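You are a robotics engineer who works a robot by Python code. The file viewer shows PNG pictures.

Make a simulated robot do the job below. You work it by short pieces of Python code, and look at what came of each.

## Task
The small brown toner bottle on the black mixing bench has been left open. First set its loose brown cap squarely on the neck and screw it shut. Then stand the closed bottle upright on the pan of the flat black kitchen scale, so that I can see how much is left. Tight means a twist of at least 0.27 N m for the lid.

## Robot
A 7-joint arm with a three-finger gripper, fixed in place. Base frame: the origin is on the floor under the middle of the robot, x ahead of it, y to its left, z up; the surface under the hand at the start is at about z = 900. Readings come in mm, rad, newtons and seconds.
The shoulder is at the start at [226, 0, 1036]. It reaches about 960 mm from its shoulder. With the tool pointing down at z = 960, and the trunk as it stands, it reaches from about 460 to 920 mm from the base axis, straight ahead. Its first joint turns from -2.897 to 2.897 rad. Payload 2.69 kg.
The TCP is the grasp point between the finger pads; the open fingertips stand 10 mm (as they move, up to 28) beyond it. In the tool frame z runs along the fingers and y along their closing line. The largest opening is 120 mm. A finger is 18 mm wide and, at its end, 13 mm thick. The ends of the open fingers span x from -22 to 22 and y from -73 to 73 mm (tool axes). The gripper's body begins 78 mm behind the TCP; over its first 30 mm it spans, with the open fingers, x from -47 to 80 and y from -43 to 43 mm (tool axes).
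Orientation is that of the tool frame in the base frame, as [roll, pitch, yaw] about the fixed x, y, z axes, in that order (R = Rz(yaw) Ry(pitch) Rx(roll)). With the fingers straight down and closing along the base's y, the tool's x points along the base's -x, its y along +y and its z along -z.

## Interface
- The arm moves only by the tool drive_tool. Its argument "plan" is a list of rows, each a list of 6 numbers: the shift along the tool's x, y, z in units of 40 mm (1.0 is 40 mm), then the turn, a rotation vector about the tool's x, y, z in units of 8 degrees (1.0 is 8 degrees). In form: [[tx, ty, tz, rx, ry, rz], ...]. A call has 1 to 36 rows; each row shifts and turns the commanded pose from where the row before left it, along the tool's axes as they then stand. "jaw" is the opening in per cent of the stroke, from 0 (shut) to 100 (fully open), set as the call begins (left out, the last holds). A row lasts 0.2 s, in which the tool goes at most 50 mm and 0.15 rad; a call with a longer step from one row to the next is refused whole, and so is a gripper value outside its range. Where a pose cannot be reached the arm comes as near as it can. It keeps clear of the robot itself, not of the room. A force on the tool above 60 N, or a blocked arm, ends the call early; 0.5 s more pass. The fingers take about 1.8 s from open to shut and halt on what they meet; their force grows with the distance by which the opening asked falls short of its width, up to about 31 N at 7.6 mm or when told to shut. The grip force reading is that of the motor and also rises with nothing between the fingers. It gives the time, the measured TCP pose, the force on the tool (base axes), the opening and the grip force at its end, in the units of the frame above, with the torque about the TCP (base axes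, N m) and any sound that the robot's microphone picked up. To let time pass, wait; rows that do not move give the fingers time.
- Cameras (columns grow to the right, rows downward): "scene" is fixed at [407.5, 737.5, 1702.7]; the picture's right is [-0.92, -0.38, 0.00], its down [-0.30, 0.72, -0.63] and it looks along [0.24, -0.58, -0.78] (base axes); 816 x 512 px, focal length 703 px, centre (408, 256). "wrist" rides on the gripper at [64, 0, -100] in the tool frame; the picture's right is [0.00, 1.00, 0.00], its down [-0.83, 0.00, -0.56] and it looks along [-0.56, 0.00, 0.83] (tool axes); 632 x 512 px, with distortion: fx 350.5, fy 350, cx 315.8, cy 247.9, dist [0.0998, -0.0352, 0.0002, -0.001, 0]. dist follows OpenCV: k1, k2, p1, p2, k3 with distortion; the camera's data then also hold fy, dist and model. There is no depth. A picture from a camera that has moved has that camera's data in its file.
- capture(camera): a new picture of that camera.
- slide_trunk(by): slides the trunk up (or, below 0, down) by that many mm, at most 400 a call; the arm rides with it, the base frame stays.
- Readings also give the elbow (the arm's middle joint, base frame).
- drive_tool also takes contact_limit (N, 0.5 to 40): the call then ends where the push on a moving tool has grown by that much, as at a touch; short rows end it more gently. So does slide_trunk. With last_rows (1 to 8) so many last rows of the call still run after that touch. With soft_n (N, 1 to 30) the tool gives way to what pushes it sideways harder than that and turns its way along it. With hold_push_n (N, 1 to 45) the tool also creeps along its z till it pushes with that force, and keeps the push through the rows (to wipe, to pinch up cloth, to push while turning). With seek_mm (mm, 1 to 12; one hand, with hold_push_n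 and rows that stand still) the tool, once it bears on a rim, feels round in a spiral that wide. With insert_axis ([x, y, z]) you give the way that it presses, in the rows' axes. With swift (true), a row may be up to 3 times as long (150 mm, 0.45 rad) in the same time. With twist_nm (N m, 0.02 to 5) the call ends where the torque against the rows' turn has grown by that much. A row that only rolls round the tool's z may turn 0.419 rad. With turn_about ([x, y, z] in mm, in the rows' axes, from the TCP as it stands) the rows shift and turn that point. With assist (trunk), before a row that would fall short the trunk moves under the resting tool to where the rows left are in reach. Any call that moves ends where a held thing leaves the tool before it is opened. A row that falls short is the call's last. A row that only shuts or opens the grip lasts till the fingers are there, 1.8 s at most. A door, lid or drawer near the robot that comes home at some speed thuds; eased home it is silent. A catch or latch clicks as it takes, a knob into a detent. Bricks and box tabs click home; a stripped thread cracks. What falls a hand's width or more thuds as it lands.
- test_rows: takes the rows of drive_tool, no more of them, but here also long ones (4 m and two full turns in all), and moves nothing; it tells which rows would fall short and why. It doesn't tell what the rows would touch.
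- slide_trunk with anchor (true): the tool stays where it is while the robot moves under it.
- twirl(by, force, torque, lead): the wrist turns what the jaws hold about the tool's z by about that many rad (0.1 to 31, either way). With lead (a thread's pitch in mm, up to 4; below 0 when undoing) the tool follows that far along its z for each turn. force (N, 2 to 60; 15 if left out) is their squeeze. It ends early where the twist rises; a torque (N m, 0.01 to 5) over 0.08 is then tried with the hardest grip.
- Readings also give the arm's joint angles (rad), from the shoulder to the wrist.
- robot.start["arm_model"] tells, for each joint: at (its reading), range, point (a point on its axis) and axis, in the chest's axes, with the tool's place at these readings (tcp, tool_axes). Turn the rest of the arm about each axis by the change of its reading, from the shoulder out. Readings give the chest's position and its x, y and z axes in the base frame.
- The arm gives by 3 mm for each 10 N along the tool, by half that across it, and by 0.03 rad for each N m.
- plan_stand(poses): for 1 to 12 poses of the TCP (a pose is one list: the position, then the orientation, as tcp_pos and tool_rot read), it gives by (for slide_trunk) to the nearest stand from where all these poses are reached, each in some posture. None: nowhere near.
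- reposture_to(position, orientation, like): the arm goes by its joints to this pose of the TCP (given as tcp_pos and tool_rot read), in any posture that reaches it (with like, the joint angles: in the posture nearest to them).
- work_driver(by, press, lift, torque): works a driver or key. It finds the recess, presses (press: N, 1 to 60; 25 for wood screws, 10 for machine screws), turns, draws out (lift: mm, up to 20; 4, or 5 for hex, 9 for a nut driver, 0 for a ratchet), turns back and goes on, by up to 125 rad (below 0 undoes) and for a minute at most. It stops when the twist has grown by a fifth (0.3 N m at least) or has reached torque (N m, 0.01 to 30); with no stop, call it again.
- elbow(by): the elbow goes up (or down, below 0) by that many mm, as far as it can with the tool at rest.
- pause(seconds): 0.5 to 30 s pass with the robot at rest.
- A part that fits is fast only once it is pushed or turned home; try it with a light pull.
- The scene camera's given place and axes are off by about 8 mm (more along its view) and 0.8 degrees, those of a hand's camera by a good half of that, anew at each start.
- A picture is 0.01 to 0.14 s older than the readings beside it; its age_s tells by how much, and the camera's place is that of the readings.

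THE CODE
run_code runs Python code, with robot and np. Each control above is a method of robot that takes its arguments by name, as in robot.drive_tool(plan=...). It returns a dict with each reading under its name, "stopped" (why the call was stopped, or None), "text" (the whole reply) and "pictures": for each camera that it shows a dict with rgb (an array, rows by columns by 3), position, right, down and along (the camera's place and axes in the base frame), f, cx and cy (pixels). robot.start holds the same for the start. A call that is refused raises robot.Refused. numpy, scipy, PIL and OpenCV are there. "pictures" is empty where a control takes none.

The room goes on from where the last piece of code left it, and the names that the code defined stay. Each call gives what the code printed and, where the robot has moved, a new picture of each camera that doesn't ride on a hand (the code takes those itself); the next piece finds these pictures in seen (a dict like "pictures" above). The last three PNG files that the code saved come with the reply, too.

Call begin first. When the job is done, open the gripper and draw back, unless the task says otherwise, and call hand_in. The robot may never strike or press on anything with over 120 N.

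Request:
begin()

```text
The code runs in /workdir/runs/start0.
time: 0.0
tcp_pos: [509.0, -44.7, 1196.8]
tool_rot: [-3.14, 0.0, 3.141]
ft_force: [-0.3, -0.2, 0.1]
ft_torque: [-0.04, -0.03, 0.0]
opening: 119.9
grip_force: 0.0
joint angles: [-1.091, 2.149, 0.766, 1.855, 0.698, 2.011, 1.916]
elbow: [377.3, 241.8, 1252.8]
trunk travel left (down, up): [-613.0, 0.0]
chest position: [125.9, 1.1, 1035.2]
chest axes: [[1.0, -0.0004, 0.0], [0.0004, 1.0, 0.0], [0.0, 0.0, 1.0]]
at 0 s; pictures: scene
```

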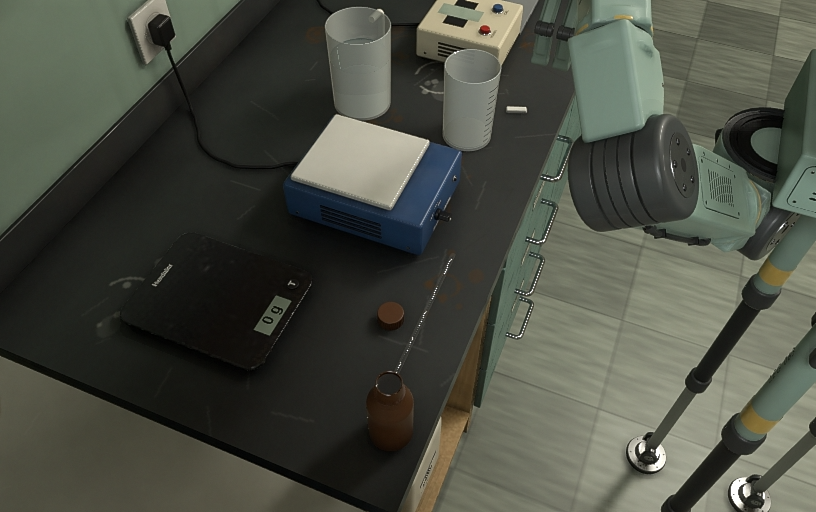

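```python
import numpy as np, cv2
from PIL import Image
print({k:v for k,v in robot.start.items() if k not in('pictures','text')})
r=robot.capture(camera='wrist')
print(r['text'])
p=r['pictures']['wrist']
print({k:v for k,v in p.items() if k!='rgb'})
Image.fromarray(p['rgb']).save('w.png')
s=robot.start['pictures']['scene']
print({k:v for k,v in s.items() if k!='rgb'})
Image.fromarray(s['rgb'][230:480,300:520]).resize((880,1000),Image.LANCZOS).save('s.png')
```

```text
{'stopped': None, 'time': 0.0, 'tcp_pos': [509.0, -44.7, 1196.8], 'tool_rot': [-3.14, 0.0, 3.141], 'ft_force': [-0.3, -0.2, 0.1], 'ft_torque': [-0.04, -0.03, 0.0], 'opening': 119.9, 'grip_force': 0.0, 'joint angles': [-1.091, 2.149, 0.766, 1.855, 0.698, 2.011, 1.916], 'elbow': [377.3, 241.8, 1252.8], 'trunk travel left (down, up)': [-613.0, 0.0], 'chest position': [125.9, 1.1, 1035.2], 'chest axes': [[1.0, -0.0004, 0.0], [0.0004, 1.0, 0.0], [0.0, 0.0, 1.0]], 'arm_model': {'at': [-1.09013, 2.14798, 0.76585, 1.85494, 0.69743, 2.00992, 1.91672], 'range': [[-2.86234, 2.86234], [-1.15192, 2.16421], [-2.56563, 2.56563], [0.03491, 2.56563], [-2.86234, 2.86234], [-2.00713, 2.00713], [-3.00197, 3.00197]], 'point': [[100.0, 0.0, 100.0], [100.0, 0.0, 0.0], [141.8, 80.2, 58.9], [254.8, 243.9, 217.8], [307.5, 164.4, 291.4], [382.6, -43.8, 395.9], [382.6, -44.0, 325.9]], 'axis': [[0.0, 0.0, -1.0], [0.8867, -0.4624, 0.0], [0.3875, 0.743, 0.5457], [0.814, 0.0021, -0.5808], [0.3067, -0.8507, 0.4268], [0.9407, 0.3392, 0.0], [0.0006, -0.0017, -1.0]], 'slides': [False, False, False, False, False, False, False], 'tcp': [382.7, -44.2, 160.5], 'tool_axes': [[-1.0, 0.0, -0.0006], [0.0, 1.0, -0.0017], [0.0006, -0.0017, -1.0]]}}
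taken
{'position': array([ 444.3,  -42.7, 1296.8]), 'right': array([-3.8e-03,  1.0e+00,  1.0e-04]), 'down': array([0.8309, 0.0031, 0.5564]), 'along': array([ 0.5564,  0.0023, -0.8309]), 'f': 350.5, 'cx': 315.8, 'cy': 247.9, 'fy': 350.0, 'dist': array([ 0.0998, -0.0352,  0.0002, -0.001 ,  0.    ]), 'model': 'radial', 'age_s': 0.044}
{'position': array([ 407.5,  737.5, 1702.7]), 'right': array([-0.924 , -0.3823,  0.    ]), 'down': array([-0.2976,  0.7191, -0.6279]), 'along': array([ 0.2401, -0.5802, -0.7783]), 'f': 703.4, 'cx': 408.0, 'cy': 256.0, 'age_s': 0.109}
at 0 s; pictures: w.png, s.png
```

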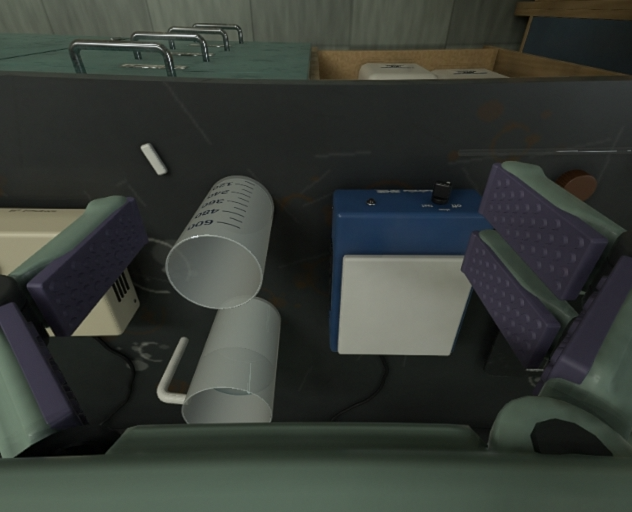

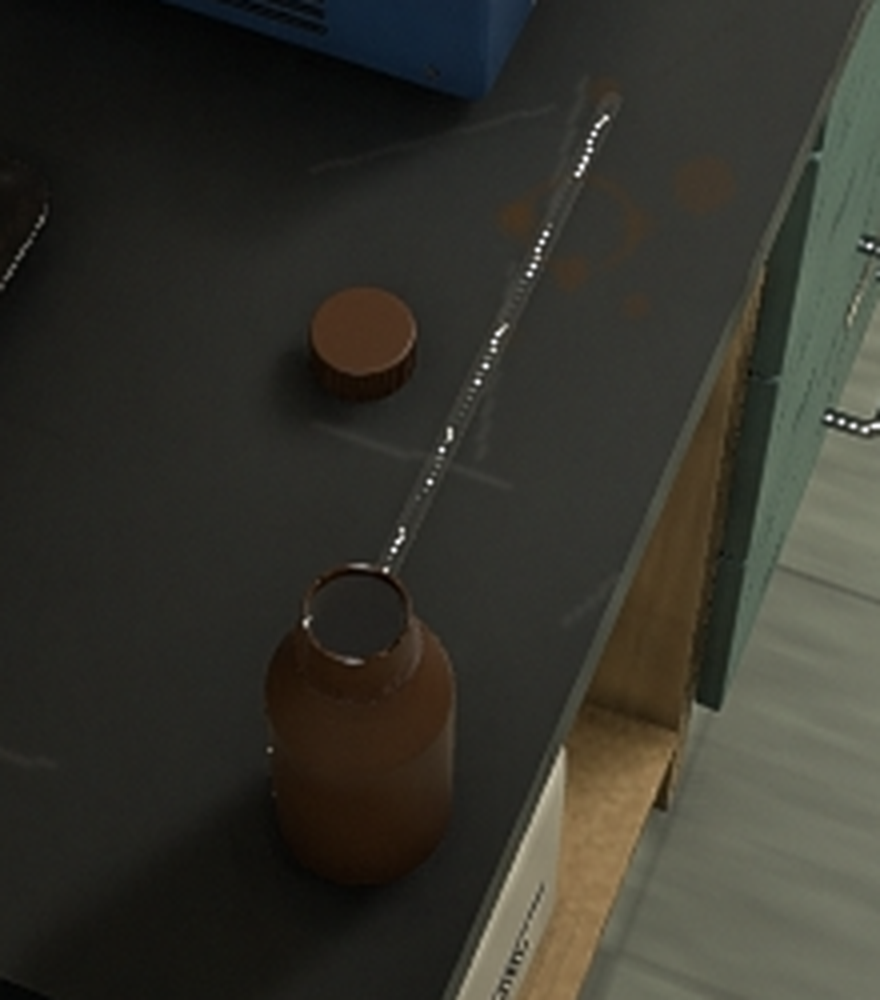

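```python
from scipy.spatial.transform import Rotation as Rot
def ray(p,u,v):
    if 'dist' in p:
        K=np.array([[p['f'],0,p['cx']],[0,p['fy'],p['cy']],[0,0,1]])
        x,y=cv2.undistortPoints(np.array([[[u,v]]],float),K,np.array(p['dist']))[0,0]
    else:
        x=(u-p['cx'])/p['f']; y=(v-p['cy'])/p['f']
    d=np.array(p['along'])+x*np.array(p['right'])+y*np.array(p['down'])
    return np.array(p['position'],float),d/np.linalg.norm(d)
def onz(p,u,v,z):
    o,d=ray(p,u,v); return o+d*(z-o[2])/d[2]
def proj(p,P):
    P=np.atleast_2d(P)-p['position']
    c=np.stack([P@p['right'],P@p['down'],P@p['along']],1)
    if 'dist' in p:
        K=np.array([[p['f'],0,p['cx']],[0,p['fy'],p['cy']],[0,0,1]])
        return cv2.projectPoints(c,np.zeros(3),np.zeros(3),K,np.array(p['dist']))[0][:,0]
    return np.stack([p['cx']+p['f']*c[:,0]/c[:,2],p['cy']+p['f']*c[:,1]/c[:,2]],1)
def tri(rs):
    A=np.zeros((3,3));b=np.zeros(3)
    for o,d in rs:
        M=np.eye(3)-np.outer(d,d);A+=M;b+=M@o
    P=np.linalg.solve(A,b)
    return P,[np.linalg.norm(np.cross(P-o,d)) for o,d in rs]
np.set_printoptions(precision=2,suppress=True)
S0=s;W0=p
print('cap',onz(s,391,313,914), onz(W0,578,183,914))
print('cap tri',tri([ray(s,391,313),ray(W0,578,186)]))
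print('bottle base',onz(s,391,432,900))
for z in (980,1000,1020):print('neck',onz(s,389.5,383,z))
for uv in [(188,233),(314,274),(254,368),(119,318)]: print('scale',onz(s,*uv,918))
print('rod',onz(s,452,255,903),onz(s,398,372,903))
print('stirbar',tri([ray(s,517,110),ray(W0,154,159)]))
for uv in [(404,505),(572,100),(0,355),(380,512)]: print('edge',onz(s,*uv,900))
```

```text
cap [634.18 249.84 914.  ] [611.36 253.63 914.  ]
cap tri (array([623.83, 254.44, 916.74]), [np.float64(9.260307065506783), np.float64(9.260307065507035)])
bottle base [568.8  401.94 900.  ]
neck [578.25 380.63 980.  ]
neck [ 573.52  390.5  1000.  ]
neck [ 568.8   400.38 1020.  ]
scale [965.48 236.15 918.  ]
scale [759.13 233.01 918.  ]
scale [760.42 396.2  918.  ]
scale [966.16 398.88 918.  ]
rod [595.46 115.01 903.  ] [592.64 323.82 903.  ]
stirbar (array([ 594.27, -225.71,  907.26]), [np.float64(7.997554764007151), np.float64(7.997554764006922)])
edge [519.82 478.   900.  ]
edge [ 521.39 -303.57  900.  ]
edge [1087.48  499.25  900.  ]
edge [541.89 495.72 900.  ]
at 0 s; pictures: none, as the robot has not moved
```

```python
last=dict(robot.start)
def Rof(rpy): return Rot.from_euler('xyz',rpy).as_matrix()
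def pose(): return np.array(last['tcp_pos'],float),Rof(last['tool_rot'])
def show(r):
    global last
    if 'tcp_pos' in r: last=r
    print({k:r[k] for k in r if k not in('pictures','text','chest axes','chest position','arm_model')})
def Rdown(yaw_deg=0):  # yaw about base z from the standard pose
    return Rot.from_euler('z',yaw_deg,degrees=True).as_matrix()@np.diag([-1.,1,-1])
def rows_to(P,R=None,step=35,astep=7,p0=None,R0=None,n=None):
    if p0 is None: p0,R0=pose()
    if R is None: R=R0
    P=np.array(P,float)
    rv=Rot.from_matrix(R0.T@R).as_rotvec()
    if n is None: n=int(max(1,np.ceil(np.linalg.norm(P-p0)/step),np.ceil(np.degrees(np.linalg.norm(rv))/astep)))
    rows=[];Rc=R0.copy()
    for i in range(n):
        t=Rc.T@((P-p0)/n)
        rows.append(list(t/40)+list(np.degrees(rv/n)/8))
        Rc=Rc@Rot.from_rotvec(rv/n).as_matrix()
    return [[float(x) for x in r] for r in rows]
def goto(P,R=None,step=35,astep=7,**kw):
    rows=rows_to(P,R,step,astep)
    assert len(rows)<=36,len(rows)
    r=robot.drive_tool(plan=rows,**kw); show(r); return r
def wrist(name=None,crop=None,scale=1):
    p=robot.capture(camera='wrist')['pictures']['wrist']
    p['tcp']=pose()
    if name:
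        im=p['rgb'] if crop is None else p['rgb'][crop[1]:crop[3],crop[0]:crop[2]]
        Image.fromarray(im).resize((int(im.shape[1]*scale),int(im.shape[0]*scale)),Image.LANCZOS).save(name)
    return p
def crop(p,name,box,scale,gamma=1.0):
    im=p['rgb'][box[1]:box[3],box[0]:box[2]]
    im=(255*(im/255.)**gamma).astype(np.uint8)
    Image.fromarray(im).resize((int(im.shape[1]*scale),int(im.shape[0]*scale)),Image.BICUBIC).save(name)
rows=rows_to([560,300,1180],Rdown())
print(robot.test_rows(plan=rows)['text'])
r=goto([560,300,1180],Rdown())
W1=wrist('w.png',scale=1.5)
```

```text
would fall short: row 1, 2, 3, 4, 5, 6, 7, 8, 9, 10 (row 1: the arm would meet the robot's body; short by 7.0 mm and 0.0 rad; another posture of the arm reaches the last pose; with assist the robot looks for a place from which the rows are in reach)
{'stopped': None, 'time': 0.7, 'tcp_pos': [513.8, -17.8, 1195.4], 'tool_rot': [-3.138, 0.0, 3.141], 'ft_force': [0.4, -1.2, -0.6], 'ft_torque': [0.03, 0.05, -0.04], 'opening': 119.9, 'grip_force': 0.0, 'joint angles': [-1.173, 2.136, 0.764, 1.855, 0.705, 2.018, 2.004], 'elbow': [359.1, 258.6, 1250.2], 'out of reach, approached as far as the arm can': "row 1 (row 1: the arm would meet the robot's body; short by 7.0 mm and 0.0 rad)", "joints allow a turn about the tool's z of": [0.873, 0.0], 'trunk travel left (down, up)': [-613.0, 0.0]}
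at 1 s; pictures: scene, w.png
```

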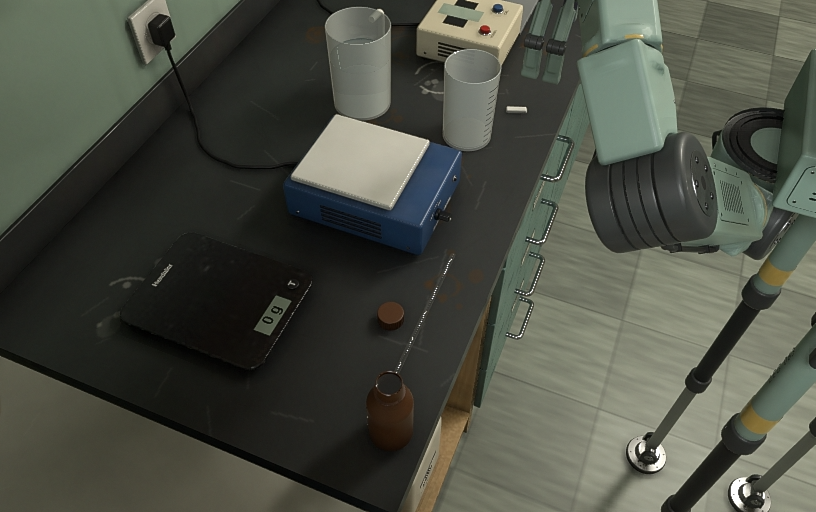

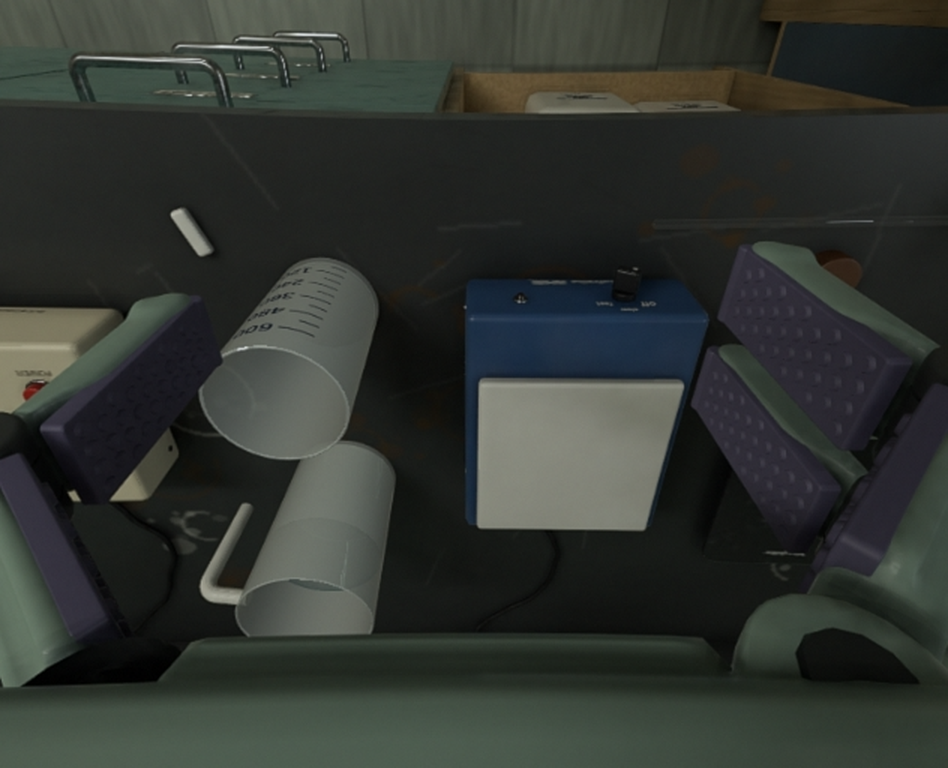

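```python
AM=robot.start['arm_model']
def fk(q,chest=None):
    if chest is None: chest=np.array(last['chest position'])
    T=np.eye(4);pts=[]
    for i in range(7):
        a=np.array(AM['axis'][i]);a/=np.linalg.norm(a);p=np.array(AM['point'][i])
        pts.append((T@np.r_[p,1])[:3]+chest)
        R=Rot.from_rotvec(a*(q[i]-AM['at'][i])).as_matrix()
        M=np.eye(4);M[:3,:3]=R;M[:3,3]=p-R@p
        T=T@M
    P=(T@np.r_[AM['tcp'],1])[:3]+chest
    R=T[:3,:3]@np.array(AM['tool_axes']).T
    return P,R,np.array(pts)
print(fk(last['joint angles']))
for P in ([620,-18,1180],[620,150,1150],[600,300,1150],[620,254,1100]):
    print(P,robot.test_rows(plan=rows_to(P,Rdown()))['text'])
def P6(P,R): return [float(x) for x in P]+[float(x) for x in Rot.from_matrix(R).as_euler('xyz')]
print(robot.plan_stand(poses=[P6([620,254,925],Rdown()),P6([565,400,1030],Rdown()),P6([565,400,1100],Rdown()),P6([860,315,1030],Rdown())])['text'])
```

```text
(array([ 512.65,  -15.87, 1194.68]), array([[-1.,  0.,  0.],
       [ 0.,  1., -0.],
       [-0., -0., -1.]]), array([[ 226.1 ,    0.8 , 1134.9 ],
       [ 226.1 ,    0.8 , 1034.9 ],
       [ 261.39,   84.83, 1092.71],
       [ 361.13,  259.06, 1249.27],
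       [ 420.39,  184.99, 1323.55],
       [ 512.6 ,  -15.15, 1430.08],
       [ 512.59,  -15.45, 1360.08]]))
[620, -18, 1180] every row is in reach
[620, 150, 1150] would fall short: row 1, 2, 3, 4, 5, 6 (row 1: the arm would meet the robot's body; short by 31.0 mm and 0.0 rad; another posture of the arm reaches the last pose; with assist the robot looks for a place from which the rows are in reach)
[600, 300, 1150] would fall short: row 1, 2, 3, 4, 5, 6, 7, 8, 9, 10 (row 1: the arm would meet the robot's body; short by 32.0 mm and 0.0 rad; another posture of the arm reaches the last pose; with assist the robot looks for a place from which the rows are in reach)
[620, 254, 1100] would fall short: row 1, 2, 3, 4, 5, 6, 7, 8, 9 (row 1: the arm would meet the robot's body; short by 31.0 mm and 0.0 rad; another posture of the arm reaches the last pose; with assist the robot looks for a place from which the rows are in reach)
by: None
at 1 s; pictures: scene
```

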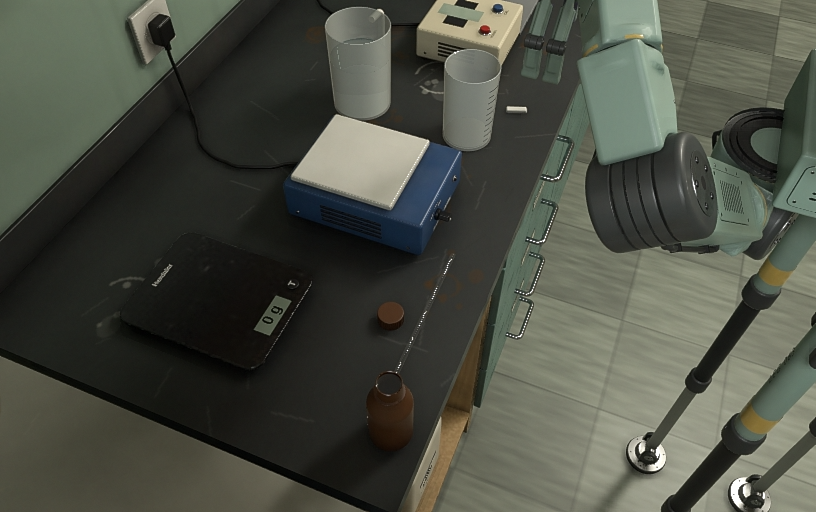

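```python
from scipy.optimize import least_squares
RNG=np.array(AM['range'])
def ik(P,R,q0,chest=None,w=0.0):
    def f(q):
        p,r,_=fk(q,chest)
        return np.r_[(p-P)/100,Rot.from_matrix(R.T@r).as_rotvec(),w*(q-q0)]
    s=least_squares(f,np.clip(q0,RNG[:,0]+1e-3,RNG[:,1]-1e-3),bounds=(RNG[:,0],RNG[:,1]),max_nfev=60)
    return s.x,np.linalg.norm(f(s.x)[:6])
rng=np.random.default_rng(0)
for P in ([620,254,930],[565,400,1030]):
    print(P)
    out=[]
    for i in range(30):
        q0=rng.uniform(RNG[:,0],RNG[:,1])
        q,e=ik(np.array(P),Rdown(),q0)
        if e<1e-3: out.append((q,fk(q)[2][3]))
    for q,el in sorted(out,key=lambda a:a[0][0]): print(q,el)
for ps in ([P6([620,254,925],Rdown())],[P6([565,400,1030],Rdown())],[P6([565,400,1100],Rdown())],[P6([800,300,1030],Rdown())],[P6([620,254,925],Rdown()),P6([565,400,1030],Rdown()),P6([565,400,1100],Rdown())]):
    print(robot.plan_stand(poses=ps)['text'])
```

```text
[620, 254, 930]
[-1.56  2.04  1.57  1.86  1.12  1.44  2.86] [ 266.08  322.11 1196.28]
[-1.56  2.09  1.61  1.86  1.08  1.4   2.89] [ 266.28  313.76 1211.9 ]
[-1.49  1.61  1.26  1.86 -1.7  -1.86 -0.4 ] [ 289.82  356.11 1059.01]
[-1.45  1.51  1.18  1.86  1.52  1.96  2.73] [ 301.59  354.51 1026.28]
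[-1.44  1.49  1.17  1.86 -1.61 -1.98 -0.41] [ 304.11  353.77 1020.4 ]
[-1.44  1.47  1.15  1.86  1.54  2.    2.73] [ 306.58  352.92 1014.32]
[ 0.3   1.48 -1.15  1.86  1.6  -2.    1.56] [ 579.79  -72.95 1016.01]
[ 0.3   1.48 -1.16  1.86 -1.54  1.99 -1.59] [ 579.71  -73.58 1017.13]
[ 0.33  1.57 -1.23  1.86 -1.47  1.9  -1.59] [ 577.3   -85.23 1047.  ]
[ 0.37  1.68 -1.31  1.86 -1.39  1.78 -1.61] [ 571.65  -94.98 1082.94]
[ 0.41  1.91 -1.48  1.86  1.92 -1.56  1.47] [ 550.92 -100.96 1157.48]
[ 0.41  2.15 -1.65  1.86 -1.03  1.34 -1.77] [ 518.63  -87.55 1228.57]
[ 0.41  2.12 -1.63  1.86 -1.05  1.37 -1.76] [ 522.8   -90.09 1220.9 ]
[565, 400, 1030]
[-1.67  1.86  1.27  1.51 -1.86 -1.87  0.06] [ 227.4   344.36 1148.27]
[-1.62  1.74  1.14  1.51 -1.73 -2.    0.03] [ 241.73  354.4  1109.81]
[-0.12  1.74 -1.14  1.51  1.73 -2.01  1.7 ] [ 572.62   74.14 1108.6 ]
[-0.12  1.74 -1.14  1.51  1.73 -2.    1.7 ] [ 572.57   73.91 1109.08]
[-0.12  1.74 -1.14  1.51  1.73 -2.    1.7 ] [ 572.56   73.87 1109.15]
[-0.1   1.77 -1.18  1.51  1.76 -1.97  1.69] [ 571.09   68.88 1119.97]
[-0.1   1.77 -1.18  1.51  1.76 -1.97  1.69] [ 571.09   68.87 1119.98]
[-0.03  2.   -1.41  1.51  2.   -1.74  1.62] [ 549.15   46.33 1191.27]
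[-0.02  2.07 -1.48  1.51  2.07 -1.68  1.59] [ 539.39   43.36 1210.77]
[-0.02  2.09 -1.5   1.51 -1.05  1.66 -1.56] [ 536.67   42.72 1215.67]
[-0.02  2.13 -1.55  1.51  2.13 -1.62  1.55] [ 529.17   42.01 1228.14]
[-0.02  2.14 -1.56  1.51  2.14 -1.61  1.55] [ 527.59   41.92 1230.61]
[-0.02  2.13 -1.54  1.51 -1.01  1.63 -1.59] [ 529.79   41.91 1227.19]
by: 0.0
by: 0.0
by: 0.0
by: 0.0
by: 0.0
at 1 s; pictures: scene
```

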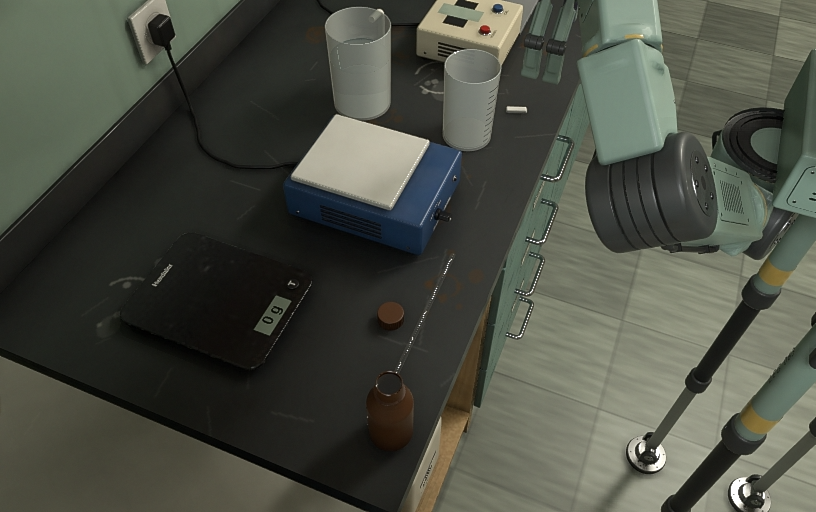

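```python
qc=np.array(last['joint angles'])
for P in ([600,280,1130],[620,200,1180],[620,100,1200]):
  for q0 in ([0.2,2.1,-1.5,1.6,-1.0,1.7,-1.6],[0.2,2.1,-1.5,1.6,2.0,-1.7,1.6]):
    q,e=ik(np.array(P),Rdown(),np.array(q0),w=0.001)
    print(P,q,e,fk(q)[2][3])
    if e<1e-3:
        for t in np.linspace(0,1,6):
            p,R,pts=fk(qc+(q-qc)*t); print('   ',p,pts[3],pts[5])
```

```text
[600, 280, 1130] [ 0.29  2.16 -1.26  1.51 -0.97  1.86 -1.73] 1.8279252833760973e-07 [ 516.32  -50.68 1244.69]
    [ 512.65  -15.87 1194.68] [ 361.13  259.06 1249.27] [ 512.6   -15.15 1430.08]
    [ 354.2  -101.13 1292.19] [ 417.27  212.76 1257.2 ] [ 375.84  -35.29 1517.16]
    [ 194.32  -13.86 1343.29] [ 460.5   158.97 1260.57] [ 274.86   55.62 1553.29]
    [ 174.18  183.31 1325.37] [ 492.83   98.03 1259.15] [ 281.09  198.84 1534.52]
    [ 341.34  329.89 1242.98] [ 513.1    28.25 1253.45] [ 407.7   300.55 1466.92]
    [ 600.  280. 1130.] [ 516.32  -50.68 1244.69] [ 599.92  279.87 1365.4 ]
[600, 280, 1130] [ 0.29  2.15 -1.25  1.51  2.16 -1.87  1.41] 2.79682258527543e-07 [ 518.32  -50.06 1242.04]
    [ 512.65  -15.87 1194.68] [ 361.13  259.06 1249.27] [ 512.6   -15.15 1430.08]
    [ 460.17 -235.8  1427.08] [ 417.42  213.23 1256.62] [ 377.05  -34.7  1516.86]
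    [ 192.95 -111.7  1695.48] [ 461.03  159.76 1259.46] [ 277.24   55.76 1553.11]
    [ 132.85  320.92 1667.27] [ 493.85   98.93 1257.54] [ 283.6   198.03 1534.66]
    [ 397.92  512.22 1367.2 ] [ 514.62   29.08 1251.34] [ 409.16  299.43 1467.24]
    [ 600.  280. 1130.] [ 518.32  -50.06 1242.04] [ 600.08  279.97 1365.4 ]
[620, 200, 1180] [ 0.46  2.16 -1.13  1.46 -0.97  2.   -1.86] 3.36488545703732e-07 [ 500.59  -98.16 1248.8 ]
    [ 512.65  -15.87 1194.68] [ 361.13  259.06 1249.27] [ 512.6   -15.15 1430.08]
    [ 359.39 -101.24 1289.51] [ 424.93  205.81 1256.99] [ 385.24  -43.3  1516.2 ]
    [ 212.44  -18.1  1343.8 ] [ 471.26  141.38 1260.78] [ 293.68   36.45 1557.89]
    [ 208.19  163.33 1337.82] [ 500.86   68.36 1260.36] [ 307.95  163.84 1551.04]
    [ 380.72  281.02 1274.11] [ 512.1   -12.29 1256.08] [ 436.93  244.24 1499.72]
    [ 620.  200. 1180.] [ 500.59  -98.16 1248.8 ] [ 619.92  199.88 1415.4 ]
[620, 200, 1180] [ 0.46  2.16 -1.13  1.46  2.18 -2.    1.28] 4.1015115749218604e-07 [ 500.65  -98.03 1248.78]
    [ 512.65  -15.87 1194.68] [ 361.13  259.06 1249.27] [ 512.6   -15.15 1430.08]
    [ 461.87 -247.92 1428.8 ] [ 424.91  205.84 1256.99] [ 385.24  -43.24 1516.24]
    [ 201.8  -122.62 1705.  ] [ 471.24  141.43 1260.77] [ 293.71   36.57 1557.95]
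    [ 174.64  303.02 1686.32] [ 500.84   68.45 1260.35] [ 308.04  163.99 1551.08]
    [ 453.79  456.86 1399.83] [ 512.12  -12.18 1256.07] [ 437.07  244.37 1499.74]
    [ 620.  200. 1180.] [ 500.65  -98.03 1248.78] [ 620.08  199.96 1415.4 ]
[620, 100, 1200] [ 0.76  2.16 -1.01  1.54 -0.91  2.01 -2.02] 0.035842673454349945 [ 455.95 -175.39 1251.73]
[620, 100, 1200] [ 0.76  2.16 -1.01  1.54  2.23 -2.01  1.12] 0.03614228199562105 [ 455.99 -175.34 1251.73]
at 1 s; pictures: none, as the robot has not moved
```

```python
t=P6([600,280,1150],Rdown())
try:
    r=robot.reposture_to(position=t[:3],orientation=t[3:],like=[0.29,2.15,-1.26,1.48,-0.97,1.9,-1.73]); show(r)
    W1=wrist('w.png',scale=1.5)
except robot.Refused as e: print('refused',e)
```

```text
refused it found no way there; nothing moved
at 1 s; pictures: scene
```

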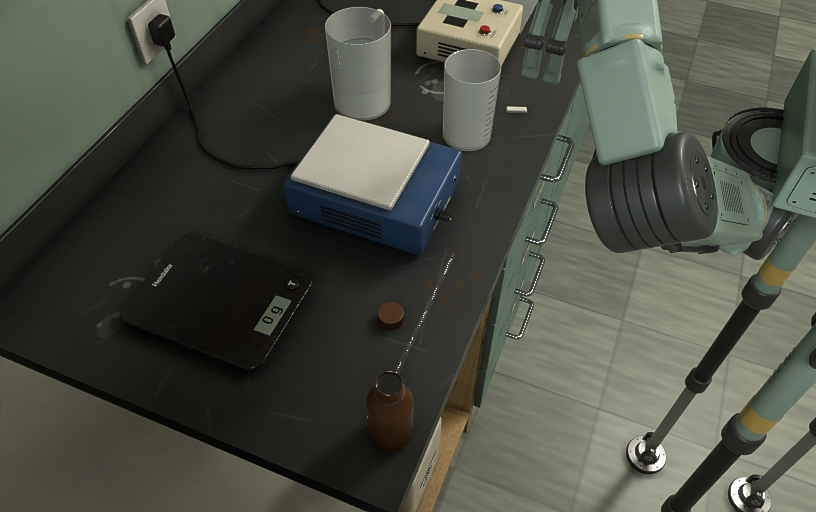

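```python
way=[qc,np.array([-0.75,2.1,0.55,1.15,0.45,1.95,1.3]),np.array([-0.45,2.05,-0.1,0.85,-0.05,1.95,0.1]),np.array([-0.1,2.1,-0.8,1.15,-0.6,1.95,-1.0]),np.array([0.29,2.15,-1.26,1.48,-0.97,1.9,-1.73])]
for a,b in zip(way[:-1],way[1:]):
    for t in np.linspace(0,1,4):
        p,R,pts=fk(a+(b-a)*t); print('   tcp',p,'z',R[:,2],'elb',pts[3],'wr',pts[5])
    print()
```

```text
tcp [ 512.65  -15.87 1194.68] z [ 0. -0. -1.] elb [ 361.13  259.06 1249.27] wr [ 512.6   -15.15 1430.08]
   tcp [ 519.8   -57.08 1267.1 ] z [-0.03 -0.28 -0.96] elb [ 395.33  239.92 1247.2 ] wr [ 526.02    8.95 1492.96]
   tcp [ 519.17  -81.75 1341.82] z [-0.12 -0.53 -0.84] elb [ 426.79  216.36 1245.  ] wr [ 547.04   43.58 1539.13]
   tcp [ 518.75  -87.58 1413.39] z [-0.26 -0.72 -0.64] elb [ 454.98  188.78 1242.66] wr [ 581.16   81.92 1564.35]

   tcp [ 518.75  -87.58 1413.39] z [-0.26 -0.72 -0.64] elb [ 454.98  188.78 1242.66] wr [ 581.16   81.92 1564.35]
   tcp [ 446.28  -51.77 1481.88] z [-0.5  -0.74 -0.44] elb [ 469.87  171.58 1240.56] wr [ 564.99  122.77 1586.09]
   tcp [ 394.26   24.81 1525.9 ] z [-0.74 -0.61 -0.26] elb [ 484.01  154.08 1237.07] wr [ 569.39  169.24 1588.22]
   tcp [ 378.51  126.68 1538.44] z [-0.92 -0.36 -0.14] elb [ 497.67  135.88 1232.11] wr [ 595.82  210.68 1572.1 ]

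   tcp [ 378.51  126.68 1538.44] z [-0.92 -0.36 -0.14] elb [ 497.67  135.88 1232.11] wr [ 595.82  210.68 1572.1 ]
   tcp [ 337.3   214.82 1498.13] z [-0.94 -0.03 -0.33] elb [ 506.57  110.12 1235.59] wr [ 559.59  222.75 1575.18]
   tcp [ 349.35  299.06 1426.86] z [-0.81  0.2  -0.55] elb [ 514.2    83.61 1237.46] wr [ 539.57  251.17 1556.99]
   tcp [ 408.26  353.43 1336.29] z [-0.57  0.29 -0.77] elb [ 520.45   55.78 1237.94] wr [ 541.91  284.42 1517.37]

   tcp [ 408.26  353.43 1336.29] z [-0.57  0.29 -0.77] elb [ 520.45   55.78 1237.94] wr [ 541.91  284.42 1517.37]
   tcp [ 471.26  353.85 1267.5 ] z [-0.36  0.27 -0.9 ] elb [ 523.93   20.66 1239.33] wr [ 555.01  290.49 1478.18]
   tcp [ 541.24  326.08 1198.79] z [-0.17  0.16 -0.97] elb [ 523.47  -15.21 1240.34] wr [ 580.02  288.79 1427.97]
   tcp [ 607.42  269.92 1133.76] z [-0.02 -0.02 -1.  ] elb [ 518.78  -51.46 1241.05] wr [ 612.82  273.49 1369.07]
at 1 s; pictures: none, as the robot has not moved
```

```python
def repo_q(q):
    p,R,_=fk(q); t=P6(p,R)
    r=robot.reposture_to(position=t[:3],orientation=t[3:],like=[float(x) for x in q]); show(r); return r
try:
    for q in way[1:3]:
        r=repo_q(q)
        if r['stopped']: break
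except robot.Refused as e: print('refused',e)
W=wrist('w.png')
```

```text
{'stopped': None, 'time': 2.4, 'tcp_pos': [519.5, -87.3, 1412.7], 'tool_rot': [-2.411, -0.53, -2.979], 'ft_force': [0.9, 0.4, -0.3], 'ft_torque': [0.03, 0.0, -0.03], 'opening': 119.9, 'grip_force': 0.1, 'joint angles': [-0.771, 2.108, 0.569, 1.154, 0.429, 1.944, 1.325], 'elbow': [450.6, 190.9, 1247.9], 'trunk travel left (down, up)': [-613.0, 0.0]}
{'stopped': None, 'time': 4.5, 'tcp_pos': [378.4, 128.3, 1537.9], 'tool_rot': [-2.201, -1.321, 2.558], 'ft_force': [0.0, -0.1, 0.1], 'ft_torque': [0.02, 0.01, -0.03], 'opening': 119.9, 'grip_force': 0.2, 'joint angles': [-0.452, 2.044, -0.105, 0.857, -0.047, 1.951, 0.096], 'elbow': [497.5, 135.9, 1234.5], 'trunk travel left (down, up)': [-613.0, 0.0]}
at 4 s; pictures: scene, w.png
```

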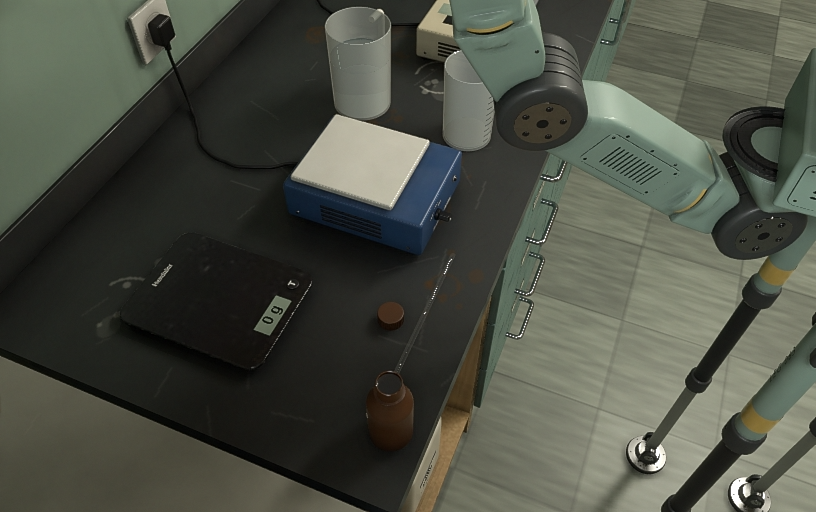

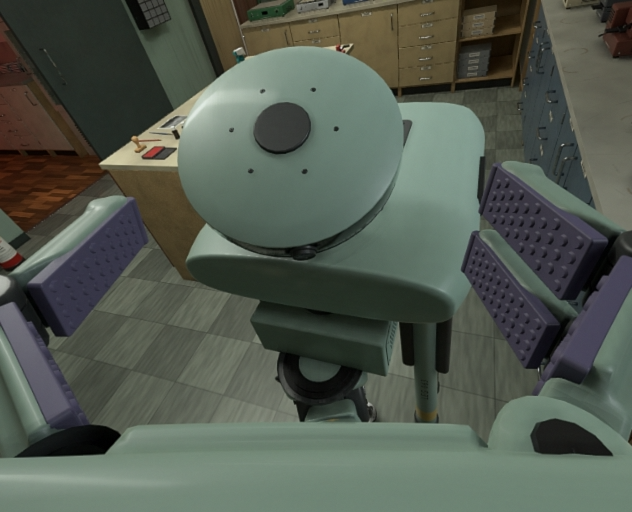

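```python
try:
    r=repo_q(way[3])
    t=P6([600,280,1150],Rdown())
    r=robot.reposture_to(position=t[:3],orientation=t[3:],like=[0.29,2.15,-1.26,1.48,-0.97,1.9,-1.73]); show(r)
except robot.Refused as e: print('refused',e)
W1=wrist('w.png',scale=1.5)
```

```text
{'stopped': None, 'time': 6.3, 'tcp_pos': [409.1, 353.5, 1339.1], 'tool_rot': [2.87, -0.652, 3.104], 'ft_force': [-1.5, 0.1, -0.6], 'ft_torque': [-0.01, 0.02, 0.02], 'opening': 119.9, 'grip_force': 0.1, 'joint angles': [-0.113, 2.091, -0.787, 1.14, -0.609, 1.962, -0.99], 'elbow': [520.9, 59.5, 1238.8], 'trunk travel left (down, up)': [-613.0, 0.0]}
{'stopped': None, 'time': 8.4, 'tcp_pos': [598.7, 280.8, 1149.7], 'tool_rot': [-3.141, -0.002, -3.14], 'ft_force': [0.2, 0.5, 1.2], 'ft_torque': [0.01, -0.01, -0.04], 'opening': 119.9, 'grip_force': 0.1, 'joint angles': [0.25, 2.145, -1.215, 1.456, -0.997, 1.934, -1.723], 'elbow': [521.4, -39.5, 1240.3], 'trunk travel left (down, up)': [-613.0, 0.0]}
at 8 s; pictures: scene, w.png
```

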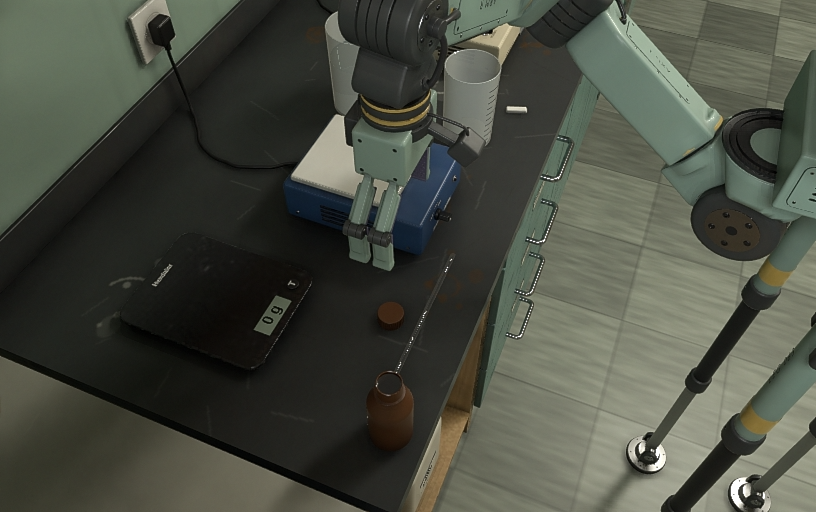

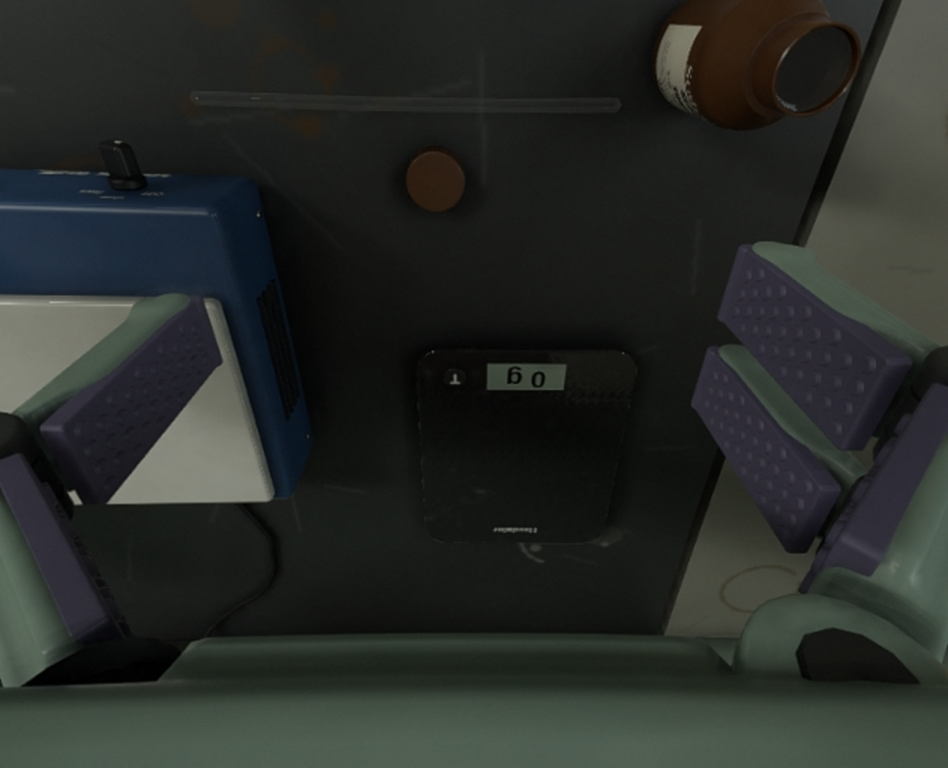

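```python
V=[W1]
def safe_goto(P,R=None,**kw):
    rows=rows_to(P,R,kw.pop('step',35),kw.pop('astep',7))
    t=robot.test_rows(plan=rows)['text']
    if not t.startswith('every row'):
        print('NOT MOVED:',t); return None
    r=robot.drive_tool(plan=rows,**kw); show(r); return r
for P,yaw in [([545,330,1110],0),([590,340,1110],-45),([600,380,1110],-90)]:
    r=safe_goto(P,Rdown(yaw))
    if r is None: break
    robot.pause(seconds=0.5)
    V.append(wrist('w%d.png'%len(V),scale=1.5))
```

```text
{'stopped': None, 'time': 9.5, 'tcp_pos': [544.0, 329.3, 1111.2], 'tool_rot': [-3.139, 0.0, -3.14], 'ft_force': [-0.4, -0.3, -0.5], 'ft_torque': [0.03, 0.01, -0.01], 'opening': 119.9, 'grip_force': 0.1, 'joint angles': [0.141, 2.091, -1.225, 1.593, -1.018, 1.861, -1.517], 'elbow': [535.4, -9.1, 1228.4], "joints allow a turn about the tool's z of": [4.538, -1.571], 'trunk travel left (down, up)': [-613.0, 0.0]}
{'stopped': None, 'time': 11.7, 'tcp_pos': [593.1, 340.0, 1109.3], 'tool_rot': [3.138, 0.002, 2.347], 'ft_force': [0.5, -0.3, -0.6], 'ft_torque': [0.01, -0.01, 0.02], 'opening': 119.9, 'grip_force': 0.1, 'joint angles': [0.099, 2.084, -1.297, 1.449, -1.075, 1.868, -0.848], 'elbow': [536.2, 4.9, 1221.7], "joints allow a turn about the tool's z of": [3.84, -2.094], 'trunk travel left (down, up)': [-613.0, 0.0]}
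{'stopped': None, 'time': 14.5, 'tcp_pos': [598.9, 379.5, 1110.7], 'tool_rot': [-3.141, -0.001, 1.577], 'ft_force': [0.4, -0.4, -0.4], 'ft_torque': [-0.04, -0.02, 0.01], 'opening': 119.9, 'grip_force': 0.1, 'joint angles': [-0.03, 2.124, -1.407, 1.302, -1.059, 1.847, -0.124], 'elbow': [527.0, 45.6, 1231.0], "joints allow a turn about the tool's z of": [3.142, -2.967], 'trunk travel left (down, up)': [-613.0, 0.0]}
at 15 s; pictures: scene, w1.png, w2.png, w3.png
```

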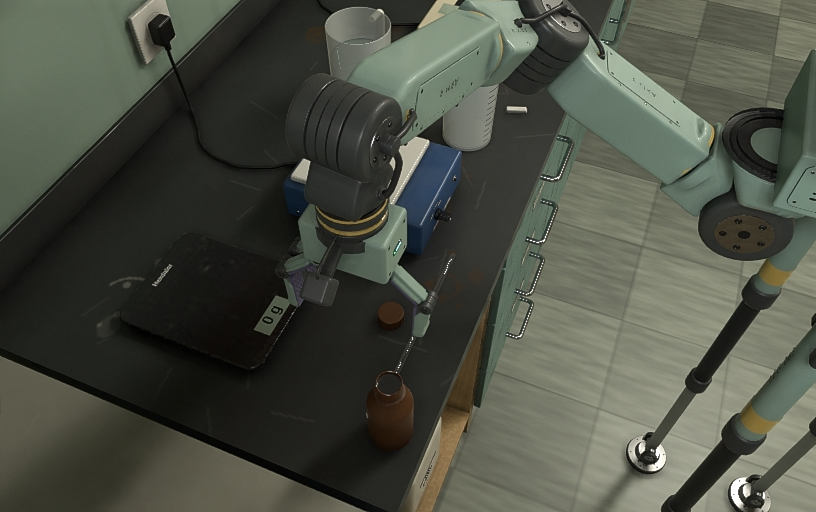

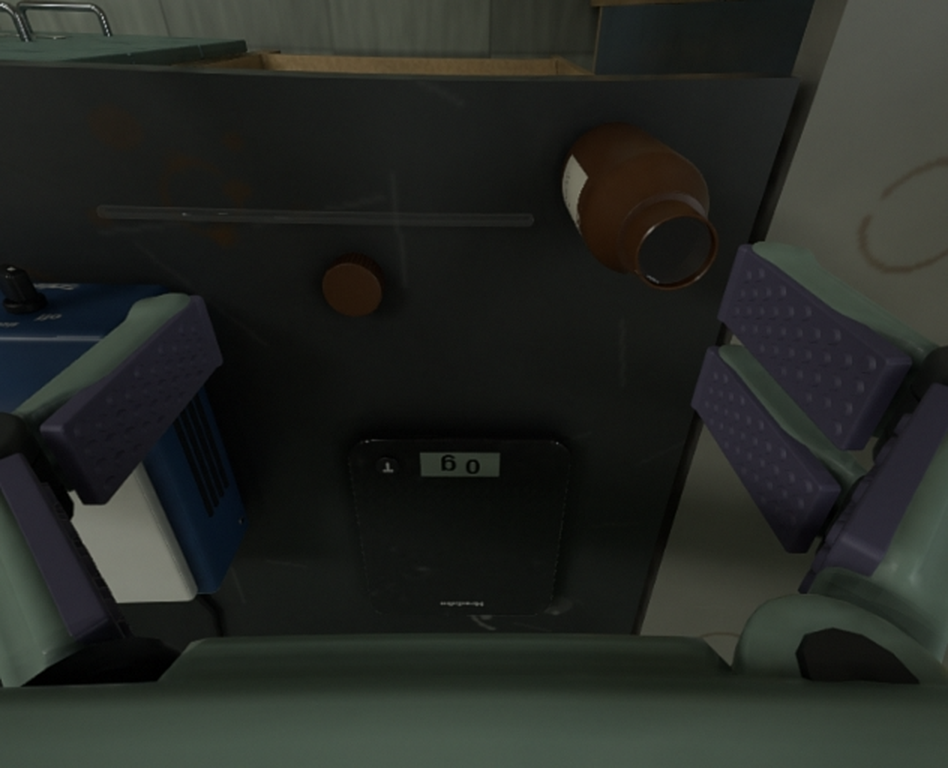

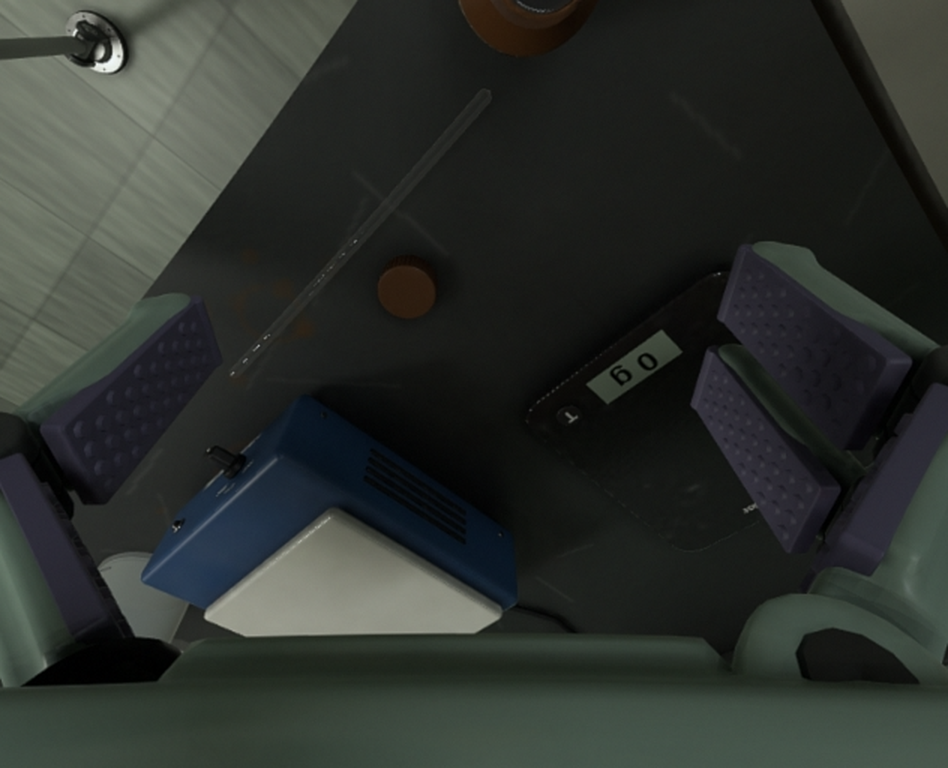

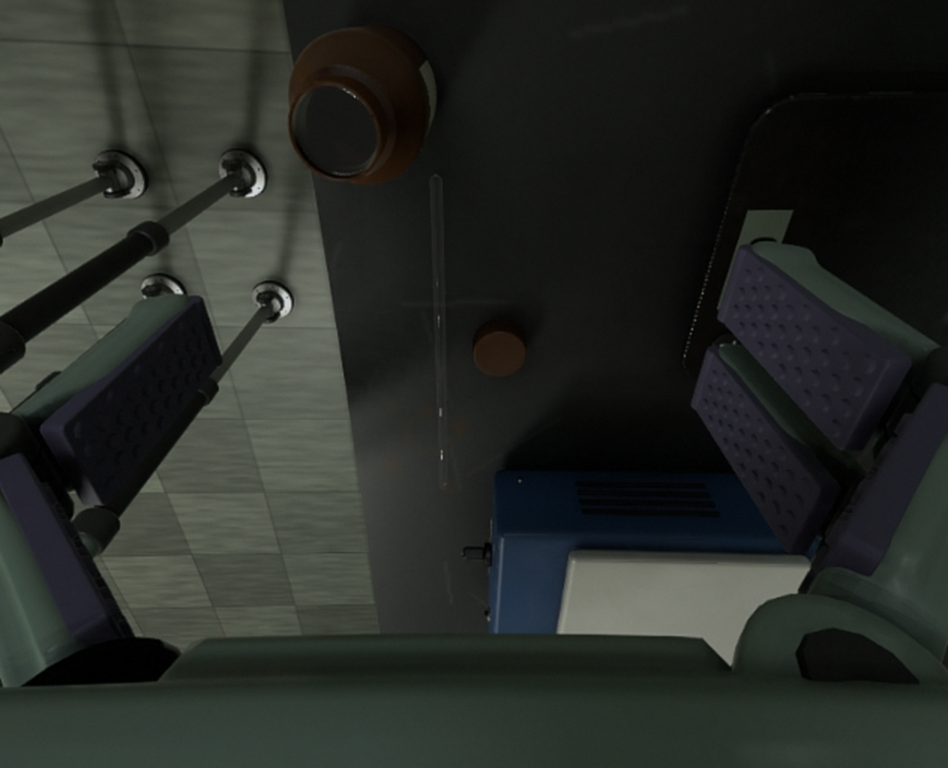

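```python
for P,yaw in [([630,400,1100],-135),([640,330,1100],-180),([590,380,1080],-180)]:
    r=safe_goto(P,Rdown(yaw))
    if r is None: break
    show(robot.pause(seconds=0.5))
    V.append(wrist('w%d.png'%len(V),scale=1.5))
```

```text
{'stopped': None, 'time': 16.9, 'tcp_pos': [631.2, 399.8, 1099.1], 'tool_rot': [-3.138, 0.002, 0.783], 'ft_force': [-0.5, 0.3, -0.2], 'ft_torque': [-0.02, -0.01, 0.01], 'opening': 119.9, 'grip_force': 0.0, 'joint angles': [-0.122, 2.114, -1.506, 1.147, -1.084, 1.836, 0.571], 'elbow': [527.9, 70.4, 1225.3], "joints allow a turn about the tool's z of": [2.443, -3.491], 'trunk travel left (down, up)': [-613.0, 0.0]}
{'stopped': None, 'time': 17.4, 'tcp_pos': [631.0, 399.5, 1099.2], 'tool_rot': [-3.138, 0.001, 0.785], 'ft_force': [-0.4, -0.6, 1.0], 'mean force': [0.06, -0.13, 0.09], 'ft_torque': [-0.03, 0.0, -0.04], 'opening': 119.9, 'grip_force': 0.0, 'joint angles': [-0.119, 2.114, -1.504, 1.15, -1.084, 1.836, 0.569], 'elbow': [528.4, 70.3, 1226.4], 'trunk travel left (down, up)': [-613.0, 0.0]}
{'stopped': None, 'time': 19.2, 'tcp_pos': [639.4, 331.0, 1100.4], 'tool_rot': [-3.138, -0.003, 0.001], 'ft_force': [0.2, 0.7, -0.7], 'ft_torque': [-0.02, 0.03, 0.0], 'opening': 119.9, 'grip_force': 0.1, 'joint angles': [0.11, 2.108, -1.396, 1.349, -1.072, 1.829, 1.353], 'elbow': [535.0, -1.5, 1225.6], "joints allow a turn about the tool's z of": [1.571, -4.363], 'trunk travel left (down, up)': [-613.0, 0.0]}
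{'stopped': None, 'time': 19.7, 'tcp_pos': [639.3, 331.1, 1100.5], 'tool_rot': [-3.139, -0.004, 0.002], 'ft_force': [0.0, 0.4, -0.8], 'mean force': [-0.12, -0.02, -0.03], 'ft_torque': [-0.02, -0.04, -0.02], 'opening': 119.9, 'grip_force': 0.0, 'joint angles': [0.108, 2.108, -1.396, 1.347, -1.072, 1.831, 1.351], 'elbow': [535.0, -1.5, 1225.6], 'trunk travel left (down, up)': [-613.0, 0.0]}
{'stopped': None, 'time': 20.7, 'tcp_pos': [588.6, 379.4, 1077.7], 'tool_rot': [3.137, 0.004, 0.001], 'ft_force': [0.3, 0.8, -1.0], 'ft_torque': [0.01, 0.01, 0.0], 'opening': 119.9, 'grip_force': 0.1, 'joint angles': [-0.009, 2.058, -1.375, 1.403, -1.105, 1.826, 1.518], 'elbow': [540.5, 39.2, 1209.3], "joints allow a turn about the tool's z of": [1.396, -4.538], 'trunk travel left (down, up)': [-613.0, 0.0]}
{'stopped': None, 'time': 21.4, 'tcp_pos': [588.5, 379.4, 1077.7], 'tool_rot': [3.139, 0.004, 0.001], 'ft_force': [1.0, 0.3, -0.3], 'mean force': [0.28, 0.0, 0.38], 'ft_torque': [-0.02, -0.03, 0.01], 'opening': 119.9, 'grip_force': 0.1, 'joint angles': [-0.007, 2.056, -1.374, 1.403, -1.105, 1.824, 1.518], 'elbow': [540.2, 36.5, 1211.8], 'trunk travel left (down, up)': [-613.0, 0.0]}
at 21 s; pictures: scene, w4.png, w5.png, w6.png
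```

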